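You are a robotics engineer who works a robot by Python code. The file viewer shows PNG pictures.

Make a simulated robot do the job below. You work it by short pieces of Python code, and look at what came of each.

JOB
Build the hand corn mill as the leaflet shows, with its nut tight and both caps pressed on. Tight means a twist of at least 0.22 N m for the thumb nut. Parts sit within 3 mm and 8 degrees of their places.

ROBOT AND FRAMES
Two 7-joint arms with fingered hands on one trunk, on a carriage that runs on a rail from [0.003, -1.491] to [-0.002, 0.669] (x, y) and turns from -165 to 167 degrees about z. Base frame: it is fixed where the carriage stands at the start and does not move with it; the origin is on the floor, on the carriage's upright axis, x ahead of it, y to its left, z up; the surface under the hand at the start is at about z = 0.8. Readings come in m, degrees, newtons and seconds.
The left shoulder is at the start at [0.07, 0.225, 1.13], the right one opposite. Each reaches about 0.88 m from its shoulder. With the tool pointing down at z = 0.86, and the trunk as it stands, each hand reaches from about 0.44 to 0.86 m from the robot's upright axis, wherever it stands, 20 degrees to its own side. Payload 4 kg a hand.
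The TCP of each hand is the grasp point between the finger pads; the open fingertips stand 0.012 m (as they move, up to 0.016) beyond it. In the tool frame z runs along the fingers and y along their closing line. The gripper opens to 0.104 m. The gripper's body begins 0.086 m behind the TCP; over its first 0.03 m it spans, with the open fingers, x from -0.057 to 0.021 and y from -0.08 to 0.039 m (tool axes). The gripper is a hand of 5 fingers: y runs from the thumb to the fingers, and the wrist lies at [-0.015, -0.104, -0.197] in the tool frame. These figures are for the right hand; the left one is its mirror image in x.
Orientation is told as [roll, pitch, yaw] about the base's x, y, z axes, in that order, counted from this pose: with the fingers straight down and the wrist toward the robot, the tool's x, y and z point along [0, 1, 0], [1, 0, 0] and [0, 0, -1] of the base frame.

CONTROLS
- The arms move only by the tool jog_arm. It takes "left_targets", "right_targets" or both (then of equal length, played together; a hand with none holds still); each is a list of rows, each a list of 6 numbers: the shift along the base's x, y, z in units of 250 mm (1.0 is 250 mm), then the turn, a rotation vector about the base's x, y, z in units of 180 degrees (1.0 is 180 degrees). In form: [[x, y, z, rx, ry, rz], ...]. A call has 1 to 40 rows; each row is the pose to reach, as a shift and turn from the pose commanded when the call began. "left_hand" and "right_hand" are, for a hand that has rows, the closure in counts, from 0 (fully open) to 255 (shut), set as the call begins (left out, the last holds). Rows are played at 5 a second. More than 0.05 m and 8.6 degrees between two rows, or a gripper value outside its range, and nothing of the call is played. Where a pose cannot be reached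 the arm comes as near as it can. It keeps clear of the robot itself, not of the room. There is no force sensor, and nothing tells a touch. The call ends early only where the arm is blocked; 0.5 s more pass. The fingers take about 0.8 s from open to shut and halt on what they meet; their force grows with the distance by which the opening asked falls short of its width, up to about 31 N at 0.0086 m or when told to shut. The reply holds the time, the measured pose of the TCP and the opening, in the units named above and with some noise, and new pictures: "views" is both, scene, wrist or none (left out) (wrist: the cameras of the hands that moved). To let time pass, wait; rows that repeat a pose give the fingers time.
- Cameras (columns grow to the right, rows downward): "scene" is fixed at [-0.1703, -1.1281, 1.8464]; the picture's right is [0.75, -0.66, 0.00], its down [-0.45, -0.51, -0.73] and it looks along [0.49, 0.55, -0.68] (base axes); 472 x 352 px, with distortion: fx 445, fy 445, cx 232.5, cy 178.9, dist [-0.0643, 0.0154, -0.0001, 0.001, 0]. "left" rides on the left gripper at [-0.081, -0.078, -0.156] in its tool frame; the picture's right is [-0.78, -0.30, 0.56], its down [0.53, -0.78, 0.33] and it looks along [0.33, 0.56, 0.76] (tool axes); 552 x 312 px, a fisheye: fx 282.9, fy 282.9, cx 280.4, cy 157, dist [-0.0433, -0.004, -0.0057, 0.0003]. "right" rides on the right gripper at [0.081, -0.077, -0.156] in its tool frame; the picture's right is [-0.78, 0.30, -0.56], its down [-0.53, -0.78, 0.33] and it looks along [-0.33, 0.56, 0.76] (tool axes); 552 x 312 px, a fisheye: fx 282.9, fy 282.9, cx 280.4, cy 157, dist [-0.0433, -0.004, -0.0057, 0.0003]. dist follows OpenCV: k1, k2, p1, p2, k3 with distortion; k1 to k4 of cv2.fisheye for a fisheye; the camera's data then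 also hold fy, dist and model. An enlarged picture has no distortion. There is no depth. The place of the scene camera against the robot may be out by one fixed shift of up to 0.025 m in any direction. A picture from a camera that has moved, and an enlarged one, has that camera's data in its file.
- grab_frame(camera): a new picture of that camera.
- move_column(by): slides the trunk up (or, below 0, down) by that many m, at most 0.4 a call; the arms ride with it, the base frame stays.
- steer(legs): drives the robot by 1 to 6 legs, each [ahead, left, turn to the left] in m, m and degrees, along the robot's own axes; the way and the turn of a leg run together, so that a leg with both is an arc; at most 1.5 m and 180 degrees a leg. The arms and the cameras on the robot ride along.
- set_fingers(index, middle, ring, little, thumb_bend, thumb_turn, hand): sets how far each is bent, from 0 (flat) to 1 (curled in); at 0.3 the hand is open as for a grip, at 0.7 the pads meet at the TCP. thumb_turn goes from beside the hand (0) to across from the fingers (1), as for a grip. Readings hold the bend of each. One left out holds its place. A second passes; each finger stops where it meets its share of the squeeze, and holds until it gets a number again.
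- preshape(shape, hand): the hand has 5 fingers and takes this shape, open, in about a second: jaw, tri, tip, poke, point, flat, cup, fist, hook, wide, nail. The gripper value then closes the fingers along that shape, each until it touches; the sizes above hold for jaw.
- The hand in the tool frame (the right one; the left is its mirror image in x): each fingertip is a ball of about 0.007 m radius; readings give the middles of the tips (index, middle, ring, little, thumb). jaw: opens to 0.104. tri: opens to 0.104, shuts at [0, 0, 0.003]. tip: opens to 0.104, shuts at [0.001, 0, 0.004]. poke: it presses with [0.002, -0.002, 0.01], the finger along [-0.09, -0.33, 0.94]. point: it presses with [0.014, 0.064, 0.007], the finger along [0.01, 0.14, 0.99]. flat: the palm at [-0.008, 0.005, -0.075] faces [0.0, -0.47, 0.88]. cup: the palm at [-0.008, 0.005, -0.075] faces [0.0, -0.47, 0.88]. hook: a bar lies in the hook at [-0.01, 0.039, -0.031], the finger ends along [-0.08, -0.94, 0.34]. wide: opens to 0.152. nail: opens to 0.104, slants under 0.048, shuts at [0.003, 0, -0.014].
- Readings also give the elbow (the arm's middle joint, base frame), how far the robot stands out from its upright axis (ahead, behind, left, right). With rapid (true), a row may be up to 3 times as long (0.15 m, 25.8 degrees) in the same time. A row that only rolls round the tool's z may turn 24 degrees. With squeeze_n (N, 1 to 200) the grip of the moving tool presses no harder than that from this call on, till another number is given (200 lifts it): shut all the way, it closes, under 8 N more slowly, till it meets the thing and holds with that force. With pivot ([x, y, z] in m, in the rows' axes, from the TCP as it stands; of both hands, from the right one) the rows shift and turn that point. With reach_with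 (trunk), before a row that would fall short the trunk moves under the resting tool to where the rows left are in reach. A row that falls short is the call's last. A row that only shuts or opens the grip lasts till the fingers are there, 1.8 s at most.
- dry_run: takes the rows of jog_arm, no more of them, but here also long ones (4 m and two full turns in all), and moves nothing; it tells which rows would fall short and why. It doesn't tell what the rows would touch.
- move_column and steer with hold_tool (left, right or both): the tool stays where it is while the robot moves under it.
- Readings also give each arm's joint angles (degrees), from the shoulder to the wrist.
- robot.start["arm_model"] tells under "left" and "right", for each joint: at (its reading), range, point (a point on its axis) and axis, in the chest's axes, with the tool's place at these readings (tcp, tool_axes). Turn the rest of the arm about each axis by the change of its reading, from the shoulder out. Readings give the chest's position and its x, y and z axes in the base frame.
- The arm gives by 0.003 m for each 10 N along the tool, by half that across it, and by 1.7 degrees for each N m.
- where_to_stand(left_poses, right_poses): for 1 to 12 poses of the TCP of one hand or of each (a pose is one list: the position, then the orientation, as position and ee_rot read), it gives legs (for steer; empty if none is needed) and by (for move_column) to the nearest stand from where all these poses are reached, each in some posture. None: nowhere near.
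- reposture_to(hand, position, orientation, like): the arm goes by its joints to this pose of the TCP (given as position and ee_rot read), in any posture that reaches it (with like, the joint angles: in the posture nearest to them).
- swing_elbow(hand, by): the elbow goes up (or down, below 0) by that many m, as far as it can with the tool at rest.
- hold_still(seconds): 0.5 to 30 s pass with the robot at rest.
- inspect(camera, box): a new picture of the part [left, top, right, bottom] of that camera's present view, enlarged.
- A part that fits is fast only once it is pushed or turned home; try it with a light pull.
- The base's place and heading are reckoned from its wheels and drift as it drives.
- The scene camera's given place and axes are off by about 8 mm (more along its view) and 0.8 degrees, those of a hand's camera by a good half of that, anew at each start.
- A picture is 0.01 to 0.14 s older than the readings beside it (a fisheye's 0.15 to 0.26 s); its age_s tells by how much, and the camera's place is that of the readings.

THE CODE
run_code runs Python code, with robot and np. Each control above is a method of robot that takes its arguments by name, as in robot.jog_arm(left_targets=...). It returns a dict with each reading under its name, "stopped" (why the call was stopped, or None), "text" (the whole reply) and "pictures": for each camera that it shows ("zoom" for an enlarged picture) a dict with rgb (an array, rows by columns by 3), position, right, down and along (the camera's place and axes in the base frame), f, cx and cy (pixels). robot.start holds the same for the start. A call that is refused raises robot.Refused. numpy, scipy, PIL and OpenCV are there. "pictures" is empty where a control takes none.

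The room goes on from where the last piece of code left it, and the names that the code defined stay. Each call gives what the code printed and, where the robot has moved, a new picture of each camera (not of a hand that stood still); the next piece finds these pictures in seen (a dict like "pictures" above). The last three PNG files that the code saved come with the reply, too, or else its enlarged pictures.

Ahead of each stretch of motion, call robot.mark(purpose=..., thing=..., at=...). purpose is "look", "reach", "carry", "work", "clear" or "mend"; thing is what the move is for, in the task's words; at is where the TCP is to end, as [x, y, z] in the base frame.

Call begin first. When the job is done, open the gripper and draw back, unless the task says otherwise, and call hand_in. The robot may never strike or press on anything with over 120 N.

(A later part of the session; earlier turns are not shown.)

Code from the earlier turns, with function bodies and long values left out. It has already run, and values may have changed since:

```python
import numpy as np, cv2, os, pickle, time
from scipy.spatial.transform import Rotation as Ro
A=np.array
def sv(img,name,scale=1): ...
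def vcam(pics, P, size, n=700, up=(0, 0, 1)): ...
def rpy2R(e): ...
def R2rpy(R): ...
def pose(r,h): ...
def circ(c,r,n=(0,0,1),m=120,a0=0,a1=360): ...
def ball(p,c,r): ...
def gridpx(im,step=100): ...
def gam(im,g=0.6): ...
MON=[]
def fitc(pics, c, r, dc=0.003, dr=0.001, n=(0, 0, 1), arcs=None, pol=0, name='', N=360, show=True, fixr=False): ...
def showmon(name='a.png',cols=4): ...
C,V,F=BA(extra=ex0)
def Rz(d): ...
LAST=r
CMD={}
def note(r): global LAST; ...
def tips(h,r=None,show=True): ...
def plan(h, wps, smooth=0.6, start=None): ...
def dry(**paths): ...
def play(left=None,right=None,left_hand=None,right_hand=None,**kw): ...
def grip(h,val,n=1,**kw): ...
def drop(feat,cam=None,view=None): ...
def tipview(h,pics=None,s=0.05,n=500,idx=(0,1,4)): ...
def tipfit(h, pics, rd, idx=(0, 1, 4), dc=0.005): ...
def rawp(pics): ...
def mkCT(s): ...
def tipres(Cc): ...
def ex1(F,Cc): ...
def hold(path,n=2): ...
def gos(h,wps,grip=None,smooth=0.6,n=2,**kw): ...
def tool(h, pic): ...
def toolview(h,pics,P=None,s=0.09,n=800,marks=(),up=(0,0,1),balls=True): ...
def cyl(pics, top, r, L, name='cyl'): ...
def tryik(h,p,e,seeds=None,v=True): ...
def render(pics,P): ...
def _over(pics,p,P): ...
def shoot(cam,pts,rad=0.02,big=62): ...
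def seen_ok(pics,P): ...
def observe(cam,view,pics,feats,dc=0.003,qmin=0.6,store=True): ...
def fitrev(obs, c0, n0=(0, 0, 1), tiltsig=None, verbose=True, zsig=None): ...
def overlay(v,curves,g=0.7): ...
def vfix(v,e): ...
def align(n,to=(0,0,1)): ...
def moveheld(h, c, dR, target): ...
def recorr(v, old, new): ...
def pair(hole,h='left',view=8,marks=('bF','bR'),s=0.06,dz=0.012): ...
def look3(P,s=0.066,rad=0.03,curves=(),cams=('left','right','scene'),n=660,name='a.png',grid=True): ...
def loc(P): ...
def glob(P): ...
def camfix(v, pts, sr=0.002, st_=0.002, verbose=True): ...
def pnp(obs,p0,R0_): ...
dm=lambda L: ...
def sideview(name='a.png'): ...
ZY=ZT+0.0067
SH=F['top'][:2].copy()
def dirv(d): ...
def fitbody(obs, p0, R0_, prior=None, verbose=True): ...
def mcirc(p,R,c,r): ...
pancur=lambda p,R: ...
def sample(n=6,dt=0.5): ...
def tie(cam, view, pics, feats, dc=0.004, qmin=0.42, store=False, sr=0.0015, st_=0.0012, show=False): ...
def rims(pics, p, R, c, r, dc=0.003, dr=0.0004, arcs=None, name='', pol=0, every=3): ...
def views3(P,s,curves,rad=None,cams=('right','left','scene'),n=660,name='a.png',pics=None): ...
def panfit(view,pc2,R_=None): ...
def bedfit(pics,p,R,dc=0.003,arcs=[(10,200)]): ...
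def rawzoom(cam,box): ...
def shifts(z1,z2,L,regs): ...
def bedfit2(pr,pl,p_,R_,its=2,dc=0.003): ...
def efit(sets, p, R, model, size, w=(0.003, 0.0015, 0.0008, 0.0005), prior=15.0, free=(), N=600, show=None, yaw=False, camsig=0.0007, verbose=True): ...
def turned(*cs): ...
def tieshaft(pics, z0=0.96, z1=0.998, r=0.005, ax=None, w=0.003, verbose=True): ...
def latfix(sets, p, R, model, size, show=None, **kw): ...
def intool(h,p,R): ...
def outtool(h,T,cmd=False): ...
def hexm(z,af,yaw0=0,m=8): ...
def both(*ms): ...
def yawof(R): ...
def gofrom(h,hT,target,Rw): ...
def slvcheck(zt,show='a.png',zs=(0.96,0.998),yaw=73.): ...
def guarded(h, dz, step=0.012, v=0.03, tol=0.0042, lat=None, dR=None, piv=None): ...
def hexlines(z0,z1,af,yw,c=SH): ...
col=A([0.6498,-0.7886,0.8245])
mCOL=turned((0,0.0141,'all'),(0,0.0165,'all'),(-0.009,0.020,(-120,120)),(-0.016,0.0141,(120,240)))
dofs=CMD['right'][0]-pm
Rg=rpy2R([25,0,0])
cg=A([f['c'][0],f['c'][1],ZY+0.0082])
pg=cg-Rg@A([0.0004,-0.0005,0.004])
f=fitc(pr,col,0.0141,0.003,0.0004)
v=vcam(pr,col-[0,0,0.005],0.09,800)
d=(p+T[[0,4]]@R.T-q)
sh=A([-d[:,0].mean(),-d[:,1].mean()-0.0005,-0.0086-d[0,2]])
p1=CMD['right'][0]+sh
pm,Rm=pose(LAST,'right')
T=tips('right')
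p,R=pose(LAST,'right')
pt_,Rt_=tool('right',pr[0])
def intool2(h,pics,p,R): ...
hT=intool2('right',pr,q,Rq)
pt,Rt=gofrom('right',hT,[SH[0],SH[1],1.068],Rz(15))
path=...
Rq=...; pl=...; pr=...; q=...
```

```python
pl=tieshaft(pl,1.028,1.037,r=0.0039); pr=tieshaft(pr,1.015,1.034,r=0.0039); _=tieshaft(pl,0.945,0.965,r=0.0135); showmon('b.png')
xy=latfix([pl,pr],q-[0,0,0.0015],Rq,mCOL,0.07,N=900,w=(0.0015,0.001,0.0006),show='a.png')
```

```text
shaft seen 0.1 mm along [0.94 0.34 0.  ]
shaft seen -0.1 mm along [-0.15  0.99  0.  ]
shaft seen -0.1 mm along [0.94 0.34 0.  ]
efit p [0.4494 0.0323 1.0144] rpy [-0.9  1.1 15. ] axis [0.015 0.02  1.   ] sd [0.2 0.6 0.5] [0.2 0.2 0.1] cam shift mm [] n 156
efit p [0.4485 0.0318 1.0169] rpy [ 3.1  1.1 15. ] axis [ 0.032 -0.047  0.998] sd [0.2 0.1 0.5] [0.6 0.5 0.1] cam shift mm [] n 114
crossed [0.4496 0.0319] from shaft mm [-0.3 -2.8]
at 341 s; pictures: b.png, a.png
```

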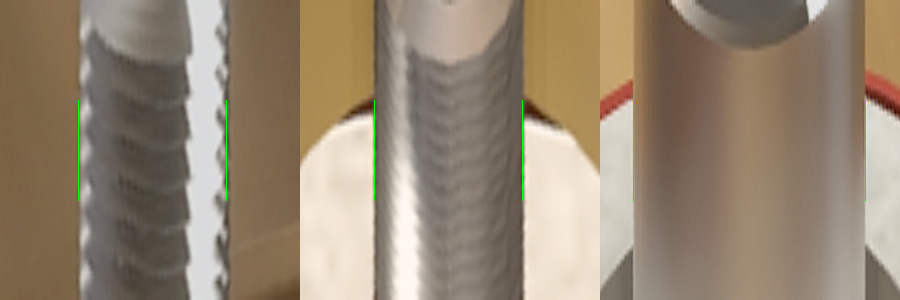

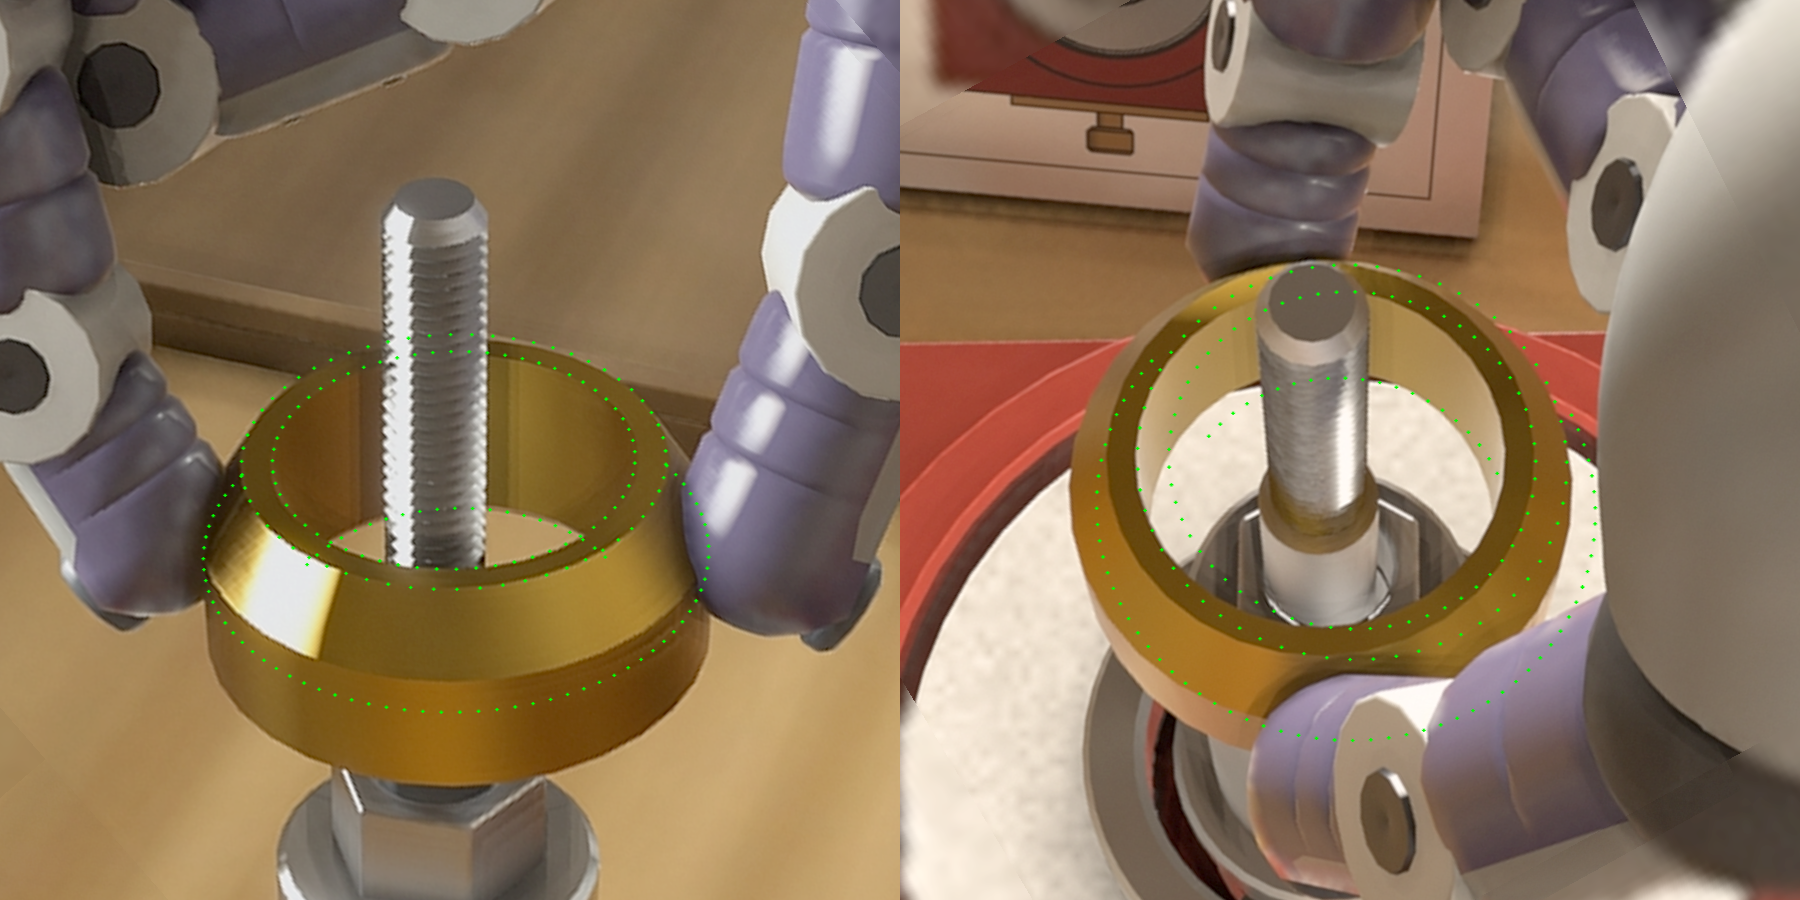

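```python
mCOL=turned((0,0.0141,'all'),(0,0.0165,'all'),(-0.0066,0.020,(-100,100)),(-0.016,0.0141,(130,230)),(-0.016,0.020,(-60,60)))
q0=A([SH[0]-0.0014,SH[1]-0.0006,1.0155])
xy=latfix([pl,pr],q0,Rz(15),mCOL,0.07,N=900,w=(0.0015,0.001,0.0006))
q,Rq=efit([pl,pr],q0,Rz(15),mCOL,0.07,N=900,w=(0.0015,0.001,0.0006),show='a.png',camsig=0.001)
print('bottom',((q-0.016*Rq[:,2]-A([*SH[:2],0.9756]))*1000).round(1))
```

```text
efit p [0.4487 0.0342 1.0158] rpy [ 0.6  1.3 15. ] axis [ 0.024 -0.004  1.   ] sd [0.1 0.4 0.3] [0.2 0.2 0.1] cam shift mm [] n 202
efit p [0.4489 0.0344 1.0161] rpy [ 0.7  0.7 15. ] axis [ 0.014 -0.009  1.   ] sd [0.1 0.  0.3] [0.4 0.3 0.1] cam shift mm [] n 187
crossed [0.4486 0.0344] from shaft mm [-1.3 -0.4]
efit p [0.4486 0.0344 1.0159] rpy [ 0.7  1.1 15. ] axis [ 0.021 -0.006  1.   ] sd [0.1 0.2 0.2] [0.2 0.2 0.1] cam shift mm [[-0.0, -0.3]] n 387
bottom [-1.6 -0.3 24.3]
at 341 s; pictures: a.png
```

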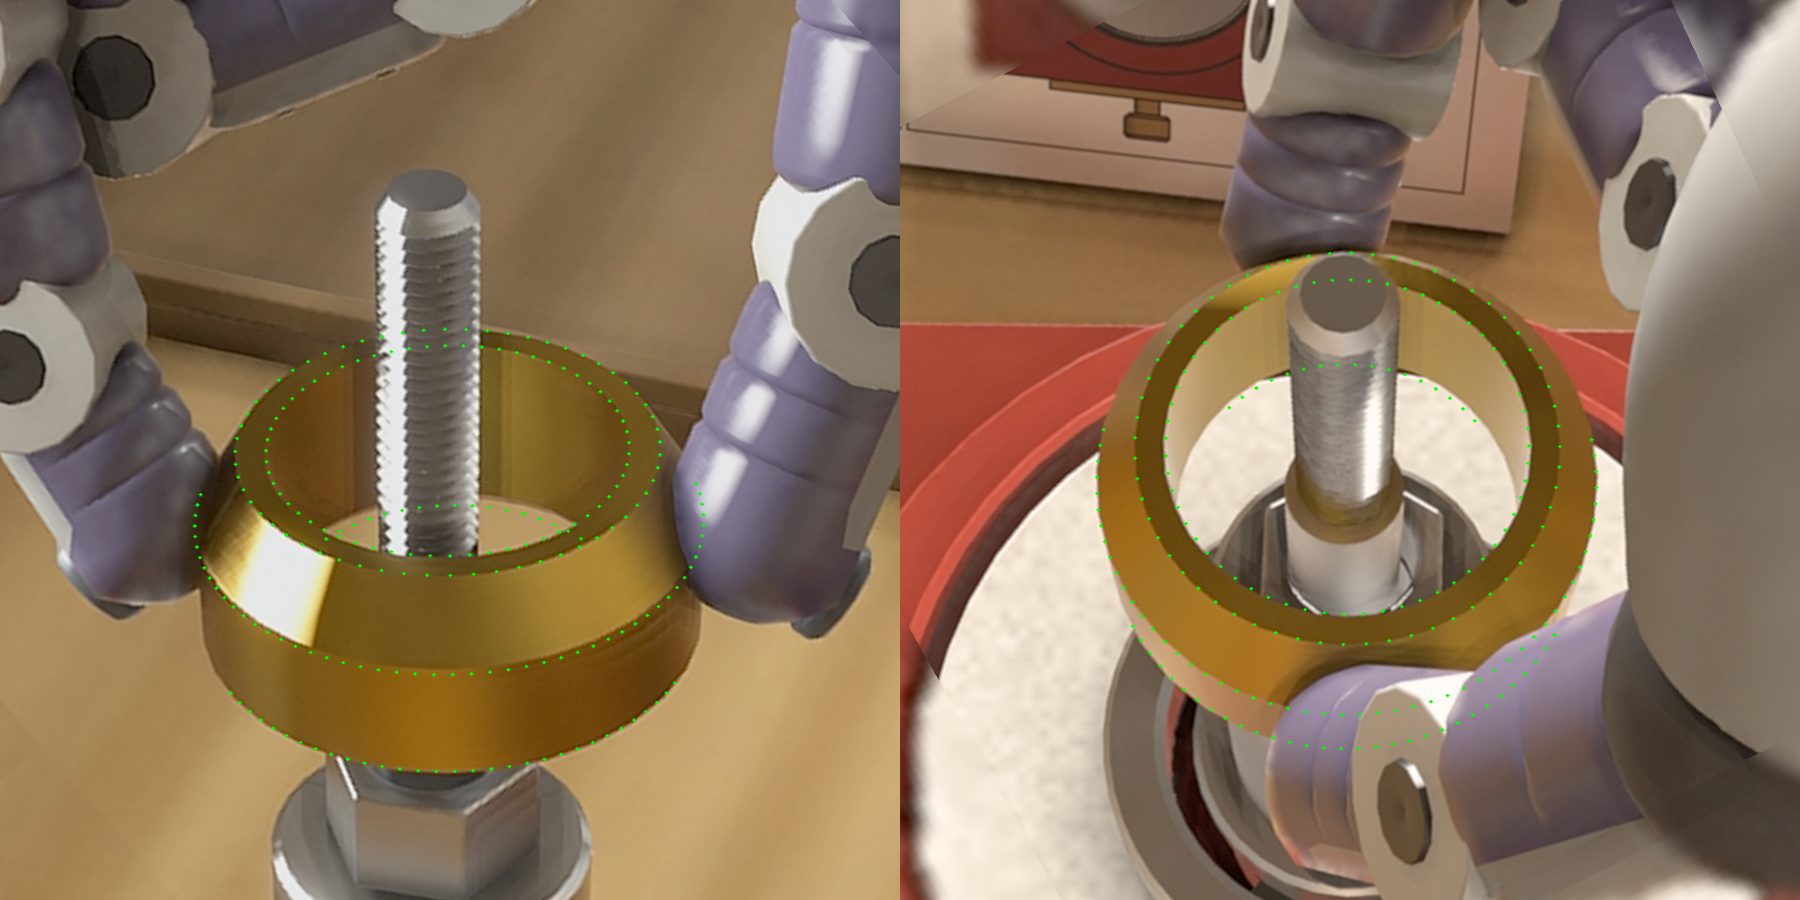

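```python
p1,R1=moveheld('right',q,align(Rq[:,2]),[SH[0],SH[1],1.008])
r=gos('right',[(p1,R1,0.02),(p1-[0,0,0.015],R1,0.03),(p1-[0,0,0.0225],R1,0.012)],n=3); tips('right')
q=A([SH[0],SH[1],0.9855])
pr=shoot('right',[(q,0.035),(F['top'],0.015)]); pl=shoot('left',[(q,0.035),(F['top'],0.012),(F['slvS']-[0,0,0.04],0.03)])
pl=tieshaft(pl,1.01,1.037,r=0.0039); pr=tieshaft(pr,1.01,1.034,r=0.0039); MON.clear()
q,Rq=efit([pl,pr],q,Rz(15),mCOL,0.08,N=900,w=(0.002,0.0015,0.001,0.0006),show='a.png',camsig=0.001)
```

```text
right t 343.7 [0.4526, 0.0342, 0.9848] [24.7, 1.2, 15.1] open 0.0338 off mm [-0.6 -0.9  0.4] deg [ 0.2  0.  -0.1] q [81.7, -3.4, -91.9, 90.3, 43.9, -67.3, 103.4] elbow [0.4278, -0.4025, 1.171] chest z 1.2197
right tip bend [0.59, 1.0, 1.0, 1.0, 0.56, 1.0] tips mm [[0.4, 21.7, 4.2], [-8.8, -1.0, -59.0], [-25.5, -4.0, -65.5], [-36.6, -5.2, -70.2], [0.3, -27.0, 2.3]]
shaft seen -0.25 mm along [0.94 0.34 0.  ]
shaft seen 0.3 mm along [-0.13  0.99  0.  ]
efit p [0.4507 0.035  0.9881] rpy [ 0.3  0.2 15. ] axis [ 0.004 -0.005  1.   ] sd [0.1 0.2 0.2] [0.2 0.2 0.1] cam shift mm [[0.5, 0.0]] n 379
at 344 s; pictures: scene, right, a.png
```

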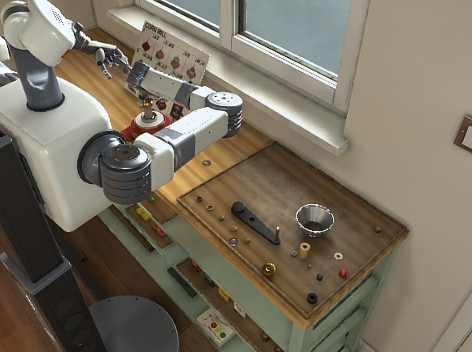

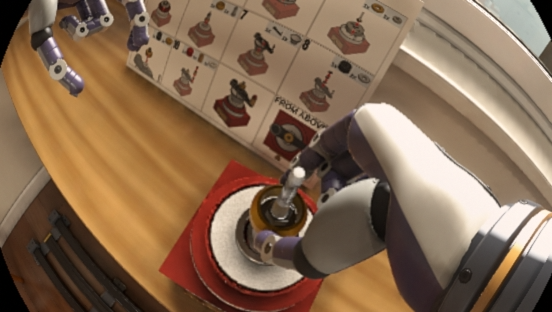

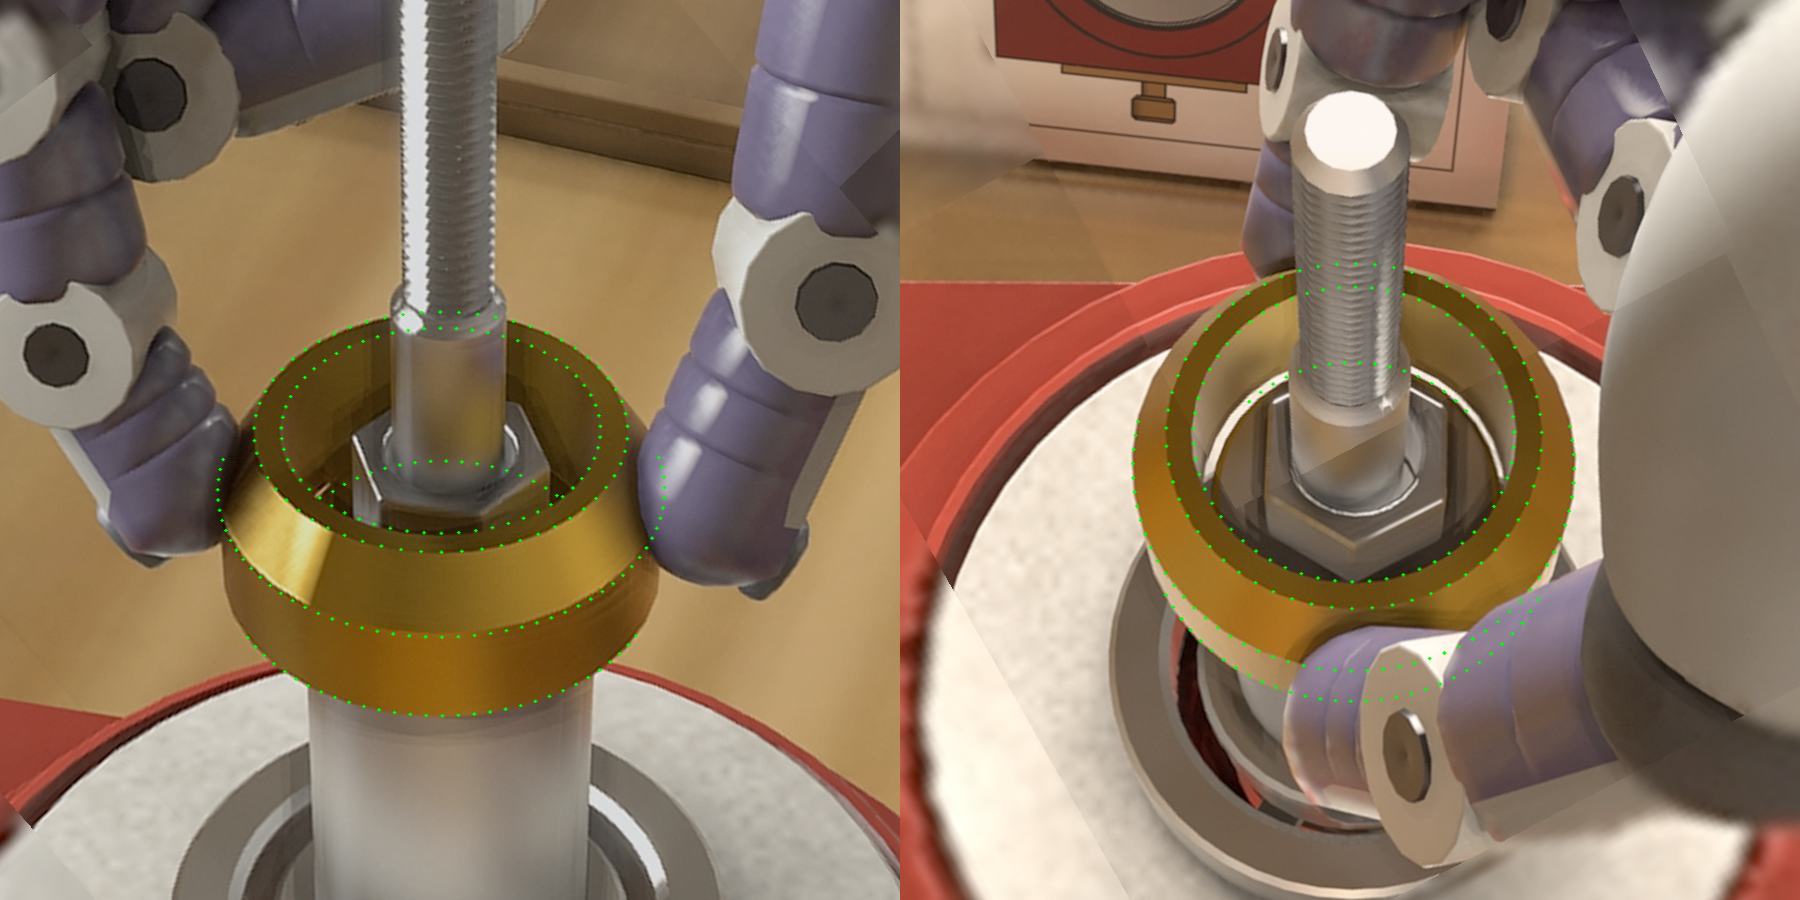

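```python
ok=guarded('right',-0.026,step=0.009,v=0.025,lat=[-0.0006,0,0])
pl=shoot('left',[(A([*SH[:2],0.96]),0.045)]); a1=gam(vcam(pl,A([*SH[:2],0.96]),0.11,700)['rgb'])
if ok:
    robot.mark(purpose='clear',thing='brass collar',at=[0.47,-0.04,0.975])
    grip('right',115,2,squeeze_n=200)
    pl=shoot('left',[(A([*SH[:2],0.95]),0.045)]); sv(np.hstack([a1,gam(vcam(pl,A([*SH[:2],0.95]),0.11,700)['rgb'])]),'a.png')
else: sv(a1,'a.png')
hop=A([0.571,-0.636,0.866]); pl=shoot('left',[(hop-[0,0,0.025],0.07)]); ps=shoot('scene',[(hop-[0,0,0.025],0.07)])
vL=vcam(pl,hop-[0,0,0.025],0.14,900); vS=vcam(ps,hop-[0,0,0.025],0.14,900); sv(np.hstack([gridpx(gam(vL['rgb'],0.6)),gridpx(gam(vS['rgb'],0.7))]),'b.png')
```

```text
step 0 z 0.9758 off [-0.7 -1.7 -1.3] fingers 0.0
 step 1 z 0.9671 off [ 1.  -0.7  0.4] fingers 3.0
 step 2 z 0.9584 off [ 0.7 -0.7 -1.6] fingers 3.0
right t 347.8 [0.4533, 0.0344, 0.9569] [24.6, 1.2, 15.1] open 0.0575 off mm [ 0.7 -0.7 -1.5] deg [ 0.1 -0.  -0.1] q [78.8, -3.5, -93.6, 89.4, 40.7, -65.7, 104.1] elbow [0.4254, -0.4021, 1.1508] chest z 1.2197
right tip bend [0.48, 0.93, 0.96, 0.96, 0.47, 1.0] tips mm [[-0.2, 36.1, 4.2], [-8.7, -4.2, -46.5], [-25.1, -7.4, -56.3], [-36.3, -8.4, -61.6], [-0.5, -36.8, 3.1]]
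at 348 s; pictures: scene, right, a.png, b.png
```

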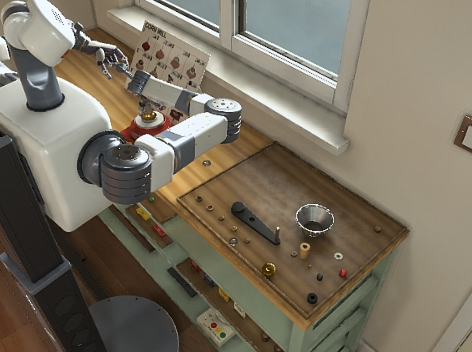

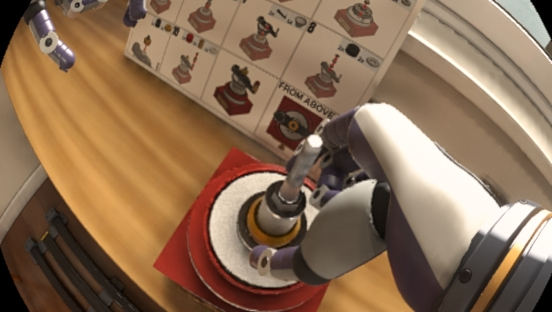

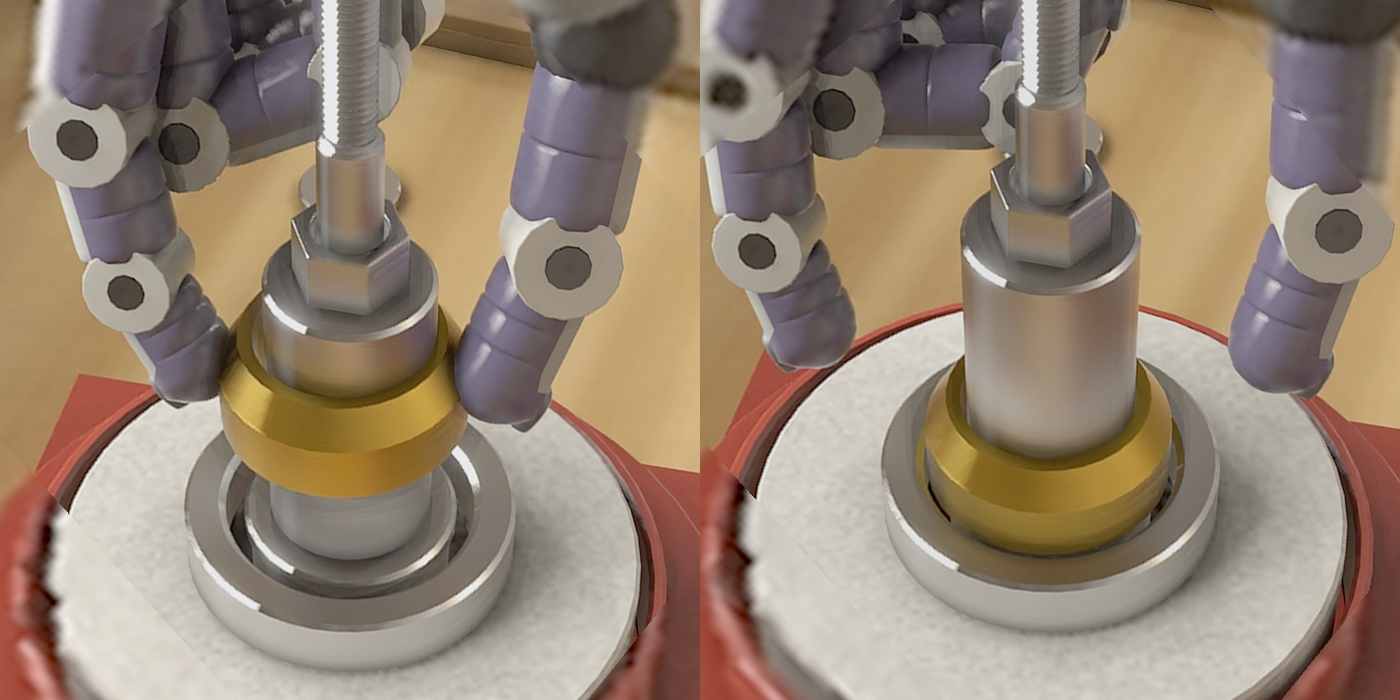

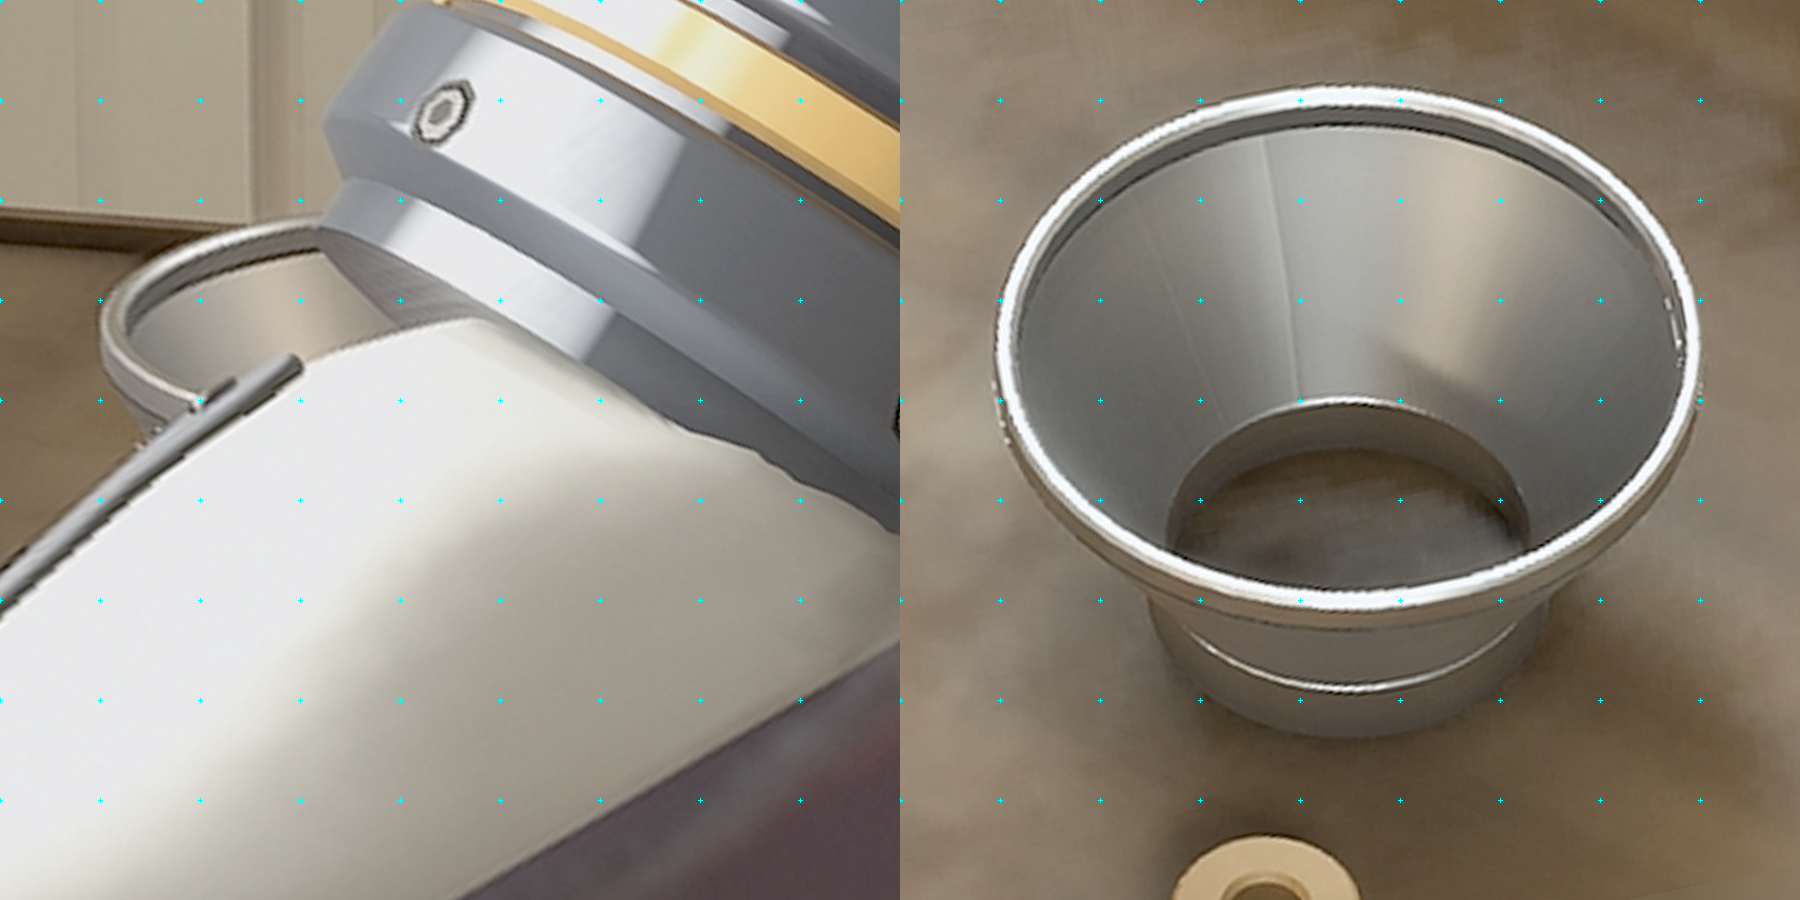

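```python
p0,R1=CMD['right']; Rg=rpy2R([24,0,0]); ph=A([hop[0],hop[1]-0.001,0.898])
robot.mark(purpose='reach',thing='hopper',at=[hop[0],hop[1],0.858])
path=hold(plan('right',[(p0+[0.005,-0.02,0.006],None,0.06),(p0+[0.02,-0.08,0.02],None,0.14),((0.55,-0.50,0.95),Rg,0.22),(ph,Rg,0.18)],smooth=0.7),2)
if dry(right=path+plan('right',[(ph-[0,0,0.045],Rg,0.1)],start=path[-1])):
    play(right=path)
    note(robot.preshape(shape='tri',hand='right'))
    note(robot.set_fingers(index=0.22,middle=0.23,ring=1.0,little=1.0,thumb_bend=0.2,hand='right')); T=tips('right')
    pr=shoot('right',[(hop-[0,0,0.02],0.07)]); pl=shoot('left',[(hop-[0,0,0.015],0.075)])
    vR=vcam(pr,hop-[0,0,0.02],0.15,900); vL=vcam(pl,hop-[0,0,0.02],0.15,900)
    cur=[circ(hop,0.0545),circ(hop-[0,0,0.045],0.0285),circ([*hop[:2],ZY],0.031)]
    sv(np.hstack([gridpx(overlay(vR,cur,0.6)),gridpx(overlay(vL,cur,0.6))]),'a.png')
```

```text
dry right 31 every row is in reach
right t 353.1 [0.5718, -0.6356, 0.8969] [24.2, -0.1, -0.1] open 0.0575 off mm [ 0.8  1.4 -1.1] deg [ 0.2 -0.1 -0.1] q [70.9, 85.8, -95.6, 97.8, 97.9, -23.2, 19.3] elbow [0.1889, -0.8173, 1.2079] chest z 1.2194
right fingers bend [0.22, 0.23, 1.0, 1.0, 0.17, 0.97] tips mm [[6.5, 69.9, -2.6], [-11.3, 71.0, 2.2], [-25.4, -9.0, -62.7], [-35.6, -8.4, -67.4], [-0.8, -68.6, -1.2]]
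at 355 s; pictures: scene, right, a.png
```

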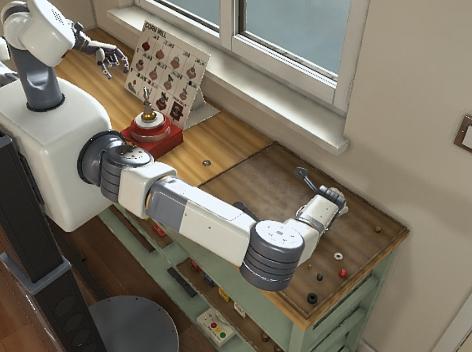

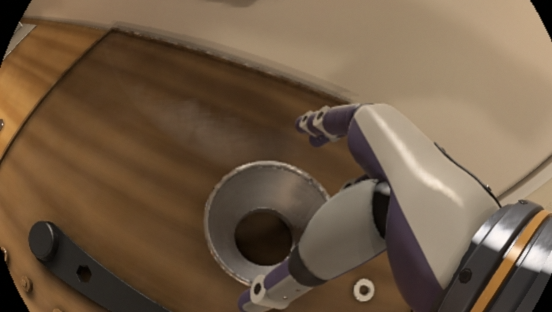

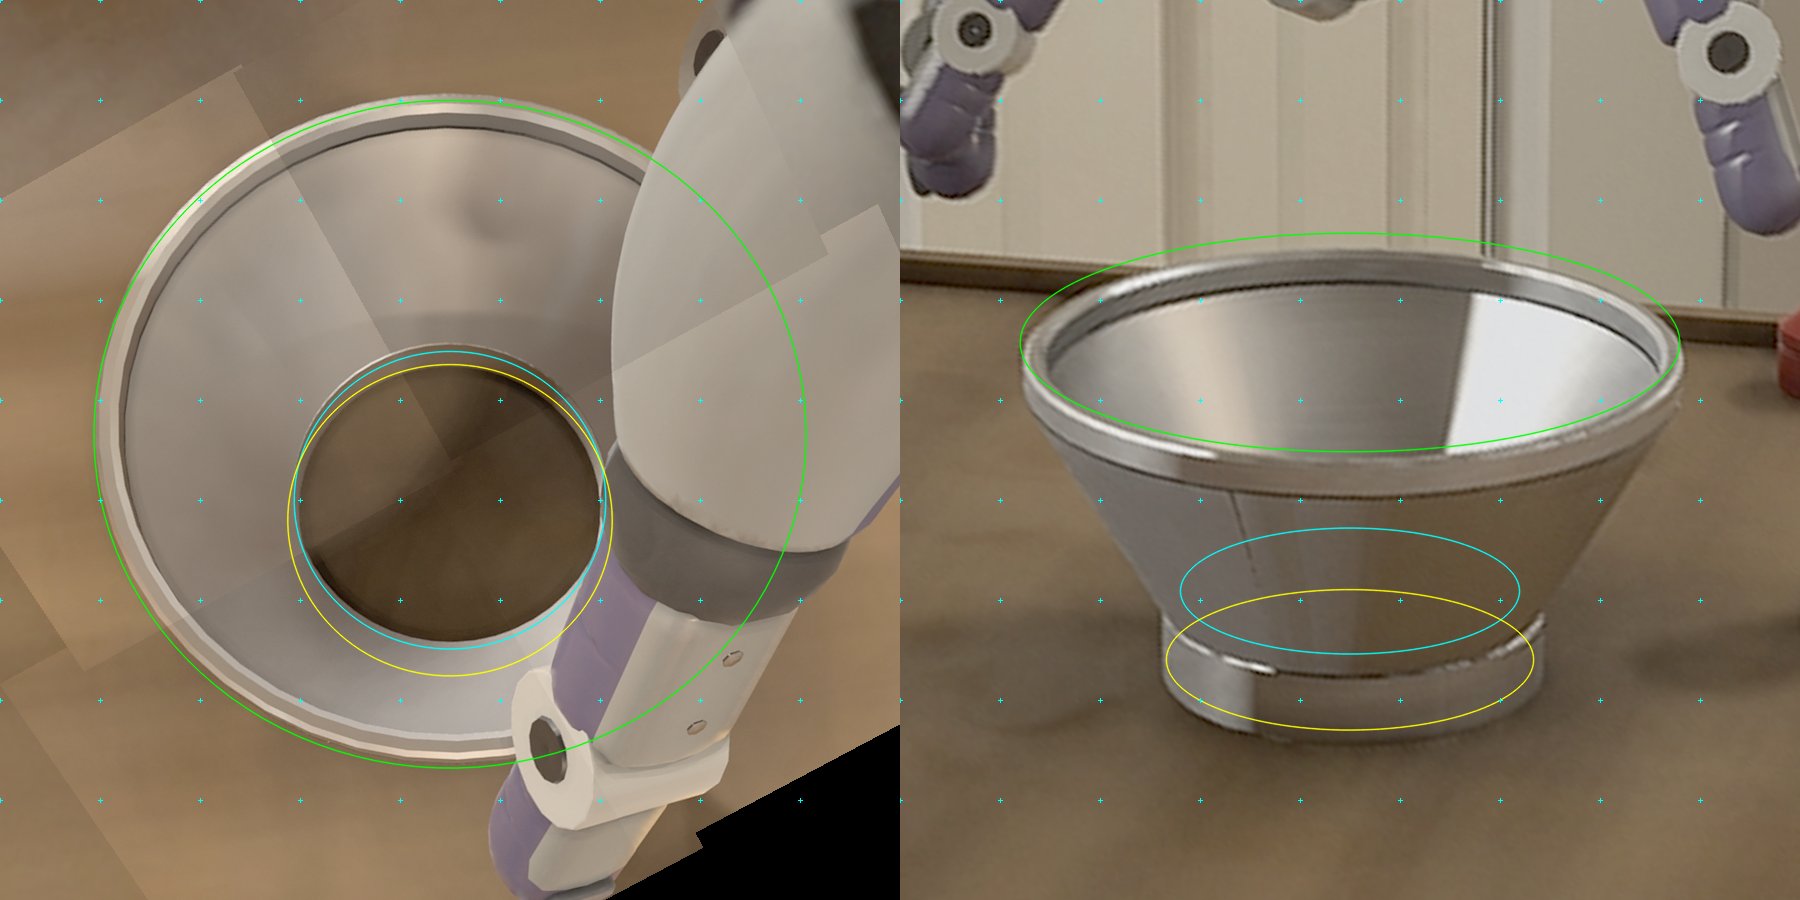

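```python
h0=A([0.5723,-0.6362,0.8650])
for nm,dz,r_,dr in (('rim out',0,0.054,0.0007),('rim in',0,0.0515,0.0007),('band bottom',-0.0055,0.0505,0.001),('throat',-0.045,0.0285,0.001),('skirt bottom',-0.0565,0.0285,0.001)):
    f=fitc(pr,h0+[0,0,dz],r_,0.0015,dr,name=nm,arcs=[(0,190)] if dz>-0.04 else ([(-70,70)] if dz<-0.05 else None)); print(nm,f['c'],round(f['r']*1000,2),round(f['q'],2))
showmon('b.png',5)
def mHOP(p,R,o):
    el=np.degrees(np.arcsin(((o-p)@R[:,2])/np.linalg.norm(o-p)))
    cs=[(0,0.054,'all'),(0,0.0515,'all')]
    cs+=[(-0.045,0.0285,'all')] if el>50 else [(-0.0565,0.032,(-80,80)),('side',-0.055,-0.047,0.032,0.032),('side',-0.040,-0.014,0.0345,0.0497),(-0.006,0.055,(-70,70))]
    return turned(*cs)(p,R,o)
q,Rq=efit([pr,pl],h0,np.eye(3),mHOP,0.17,N=900,w=(0.002,0.0015,0.001,0.0006),prior=0.01,show='a.png',camsig=0.002)
p,R=tool('right',pr[0]); print('tips',((p+T[[0,1,4]]@R.T-q)*1000).round(1))
```

```text
rim out [ 0.5725 -0.6366  0.865 ] 54.86 0.95
rim in [ 0.5722 -0.637   0.865 ] 51.78 0.89
band bottom [ 0.573  -0.636   0.8595] 50.85 0.67
throat [ 0.5726 -0.6363  0.82  ] 28.67 0.88
skirt bottom [ 0.5727 -0.6362  0.8085] 28.81 1.0
efit p [ 0.5717 -0.6361  0.8673] rpy [ 0. -0. -0.] axis [-0. -0.  1.] sd [0.1 0.  0.1] [0. 0. 0.] cam shift mm [[1.2, 3.5]] n 480
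tips [[ 70.6   4.2  35.6]
 [ 71.7 -10.   24. ]
 [-67.9  -1.6  31. ]]
at 355 s; pictures: b.png, a.png
```

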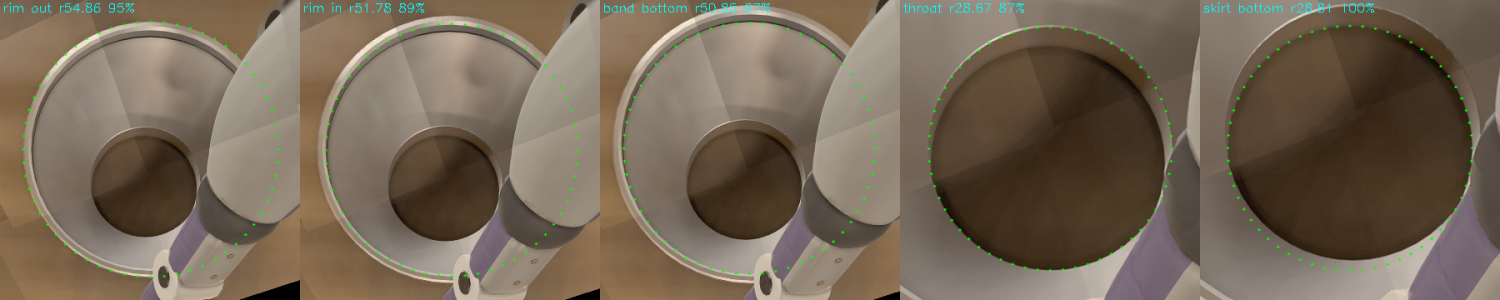

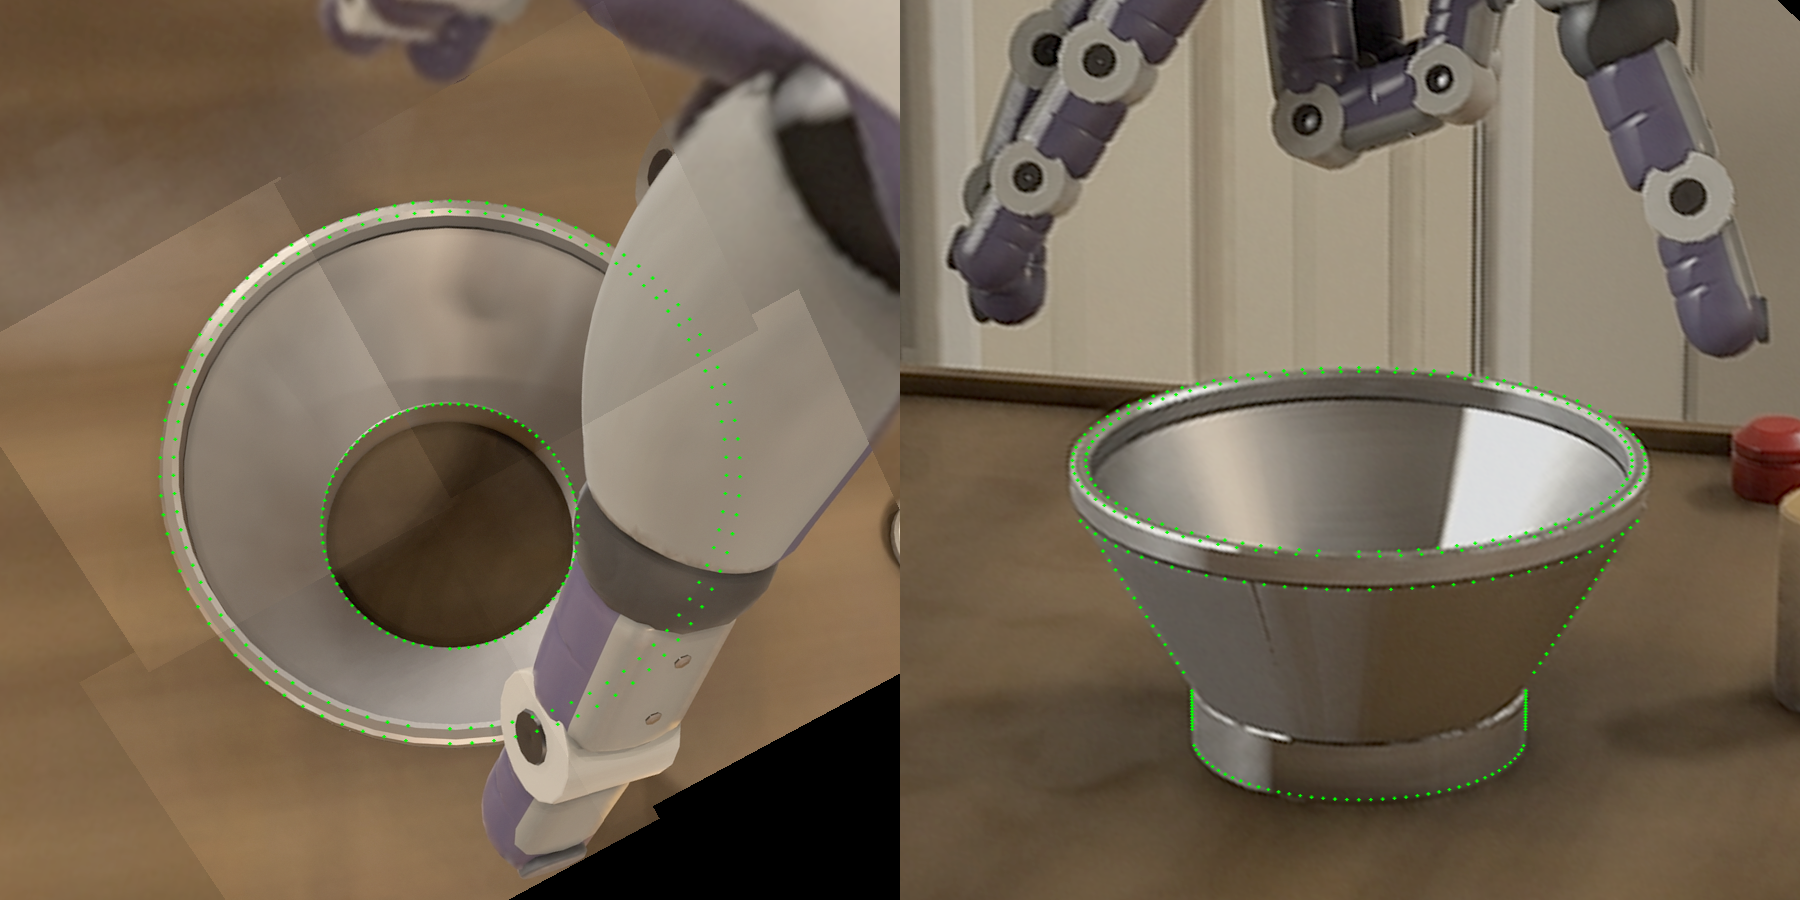

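```python
def mHOP(p,R,o):
    el=np.degrees(np.arcsin(((o-p)@R[:,2])/np.linalg.norm(o-p)))
    cs=[(0,0.0547,'all'),(0,0.0518,'all')]
    cs+=[(-0.045,0.0287,'all')] if el>50 else [(-0.0565,0.032,(-80,80)),('side',-0.055,-0.047,0.032,0.032),('side',-0.040,-0.014,0.0345,0.0497),(-0.006,0.055,(-70,70))]
    return turned(*cs)(p,R,o)
hop=A([0.5726,-0.6363,0.865]); pg=hop+[0,-0.0012,-0.0088]; p1=CMD['right'][0]+pg-p; print(pg-p)
r=gos('right',[(p1+[0,0,0.012],Rg,0.06),(p1,Rg,0.025)],n=2); tips('right')
grip('right',45,9,squeeze_n=15); T=tips('right',show=False)
pr=shoot('right',[(hop-[0,0,0.02],0.07)]); pl=shoot('left',[(hop-[0,0,0.015],0.075)])
q,Rq=efit([pr,pl],hop,np.eye(3),mHOP,0.17,N=900,w=(0.003,0.002,0.001,0.0006),show='a.png',camsig=0.002)
p,R=tool('right',pr[0]); print('tips',((p+T[[0,1,4]]@R.T-q)*1000).round(1)); hT=intool2('right',pr,q,Rq)
```

```text
[ 0.0001 -0.0009 -0.0415]
right t 357.0 [0.5728, -0.6383, 0.856] [24.2, -0.1, -0.1] open 0.123 off mm [ 1.7 -0.4 -0.5] deg [ 0.2 -0.1 -0.1] q [69.4, 82.5, -100.8, 93.7, 103.4, -16.8, 13.2] elbow [0.2016, -0.8119, 1.1964] chest z 1.2216
right fingers bend [0.22, 0.23, 1.0, 1.0, 0.17, 0.97] tips mm [[6.5, 69.9, -2.6], [-11.3, 71.0, 2.2], [-25.4, -9.0, -62.7], [-35.6, -8.4, -67.4], [-0.8, -68.6, -1.2]]
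right t 359.2 [0.5718, -0.6387, 0.8576] [24.3, -0.2, -0.3] open 0.1016 off mm [ 0.7 -0.8  1.1] deg [ 0.3 -0.2 -0.3] q [69.4, 82.6, -100.7, 93.6, 103.7, -16.8, 12.8] elbow [0.2048, -0.8092, 1.1967] chest z 1.2217
right tri bend [0.27, 0.35, 1.0, 1.0, 0.3, 0.97] tips mm [[10.2, 62.3, 1.7], [-8.9, 51.6, 4.4], [-24.8, -7.2, -64.5], [-35.4, -5.8, -70.2], [-1.3, -60.7, 0.8]]
efit p [ 0.5737 -0.6364  0.8644] rpy [ 0.6 -0.2 -0. ] axis [-0.003 -0.01   1.   ] sd [0.1 0.1 0.1] [0.  0.  0.1] cam shift mm [[2.8, 1.3]] n 482
tips [[ 62.1   6.4  -3.5]
 [ 51.5  -9.8 -13.9]
 [-60.8  -4.2  -8.1]]
at 359 s; pictures: scene, right, a.png
```

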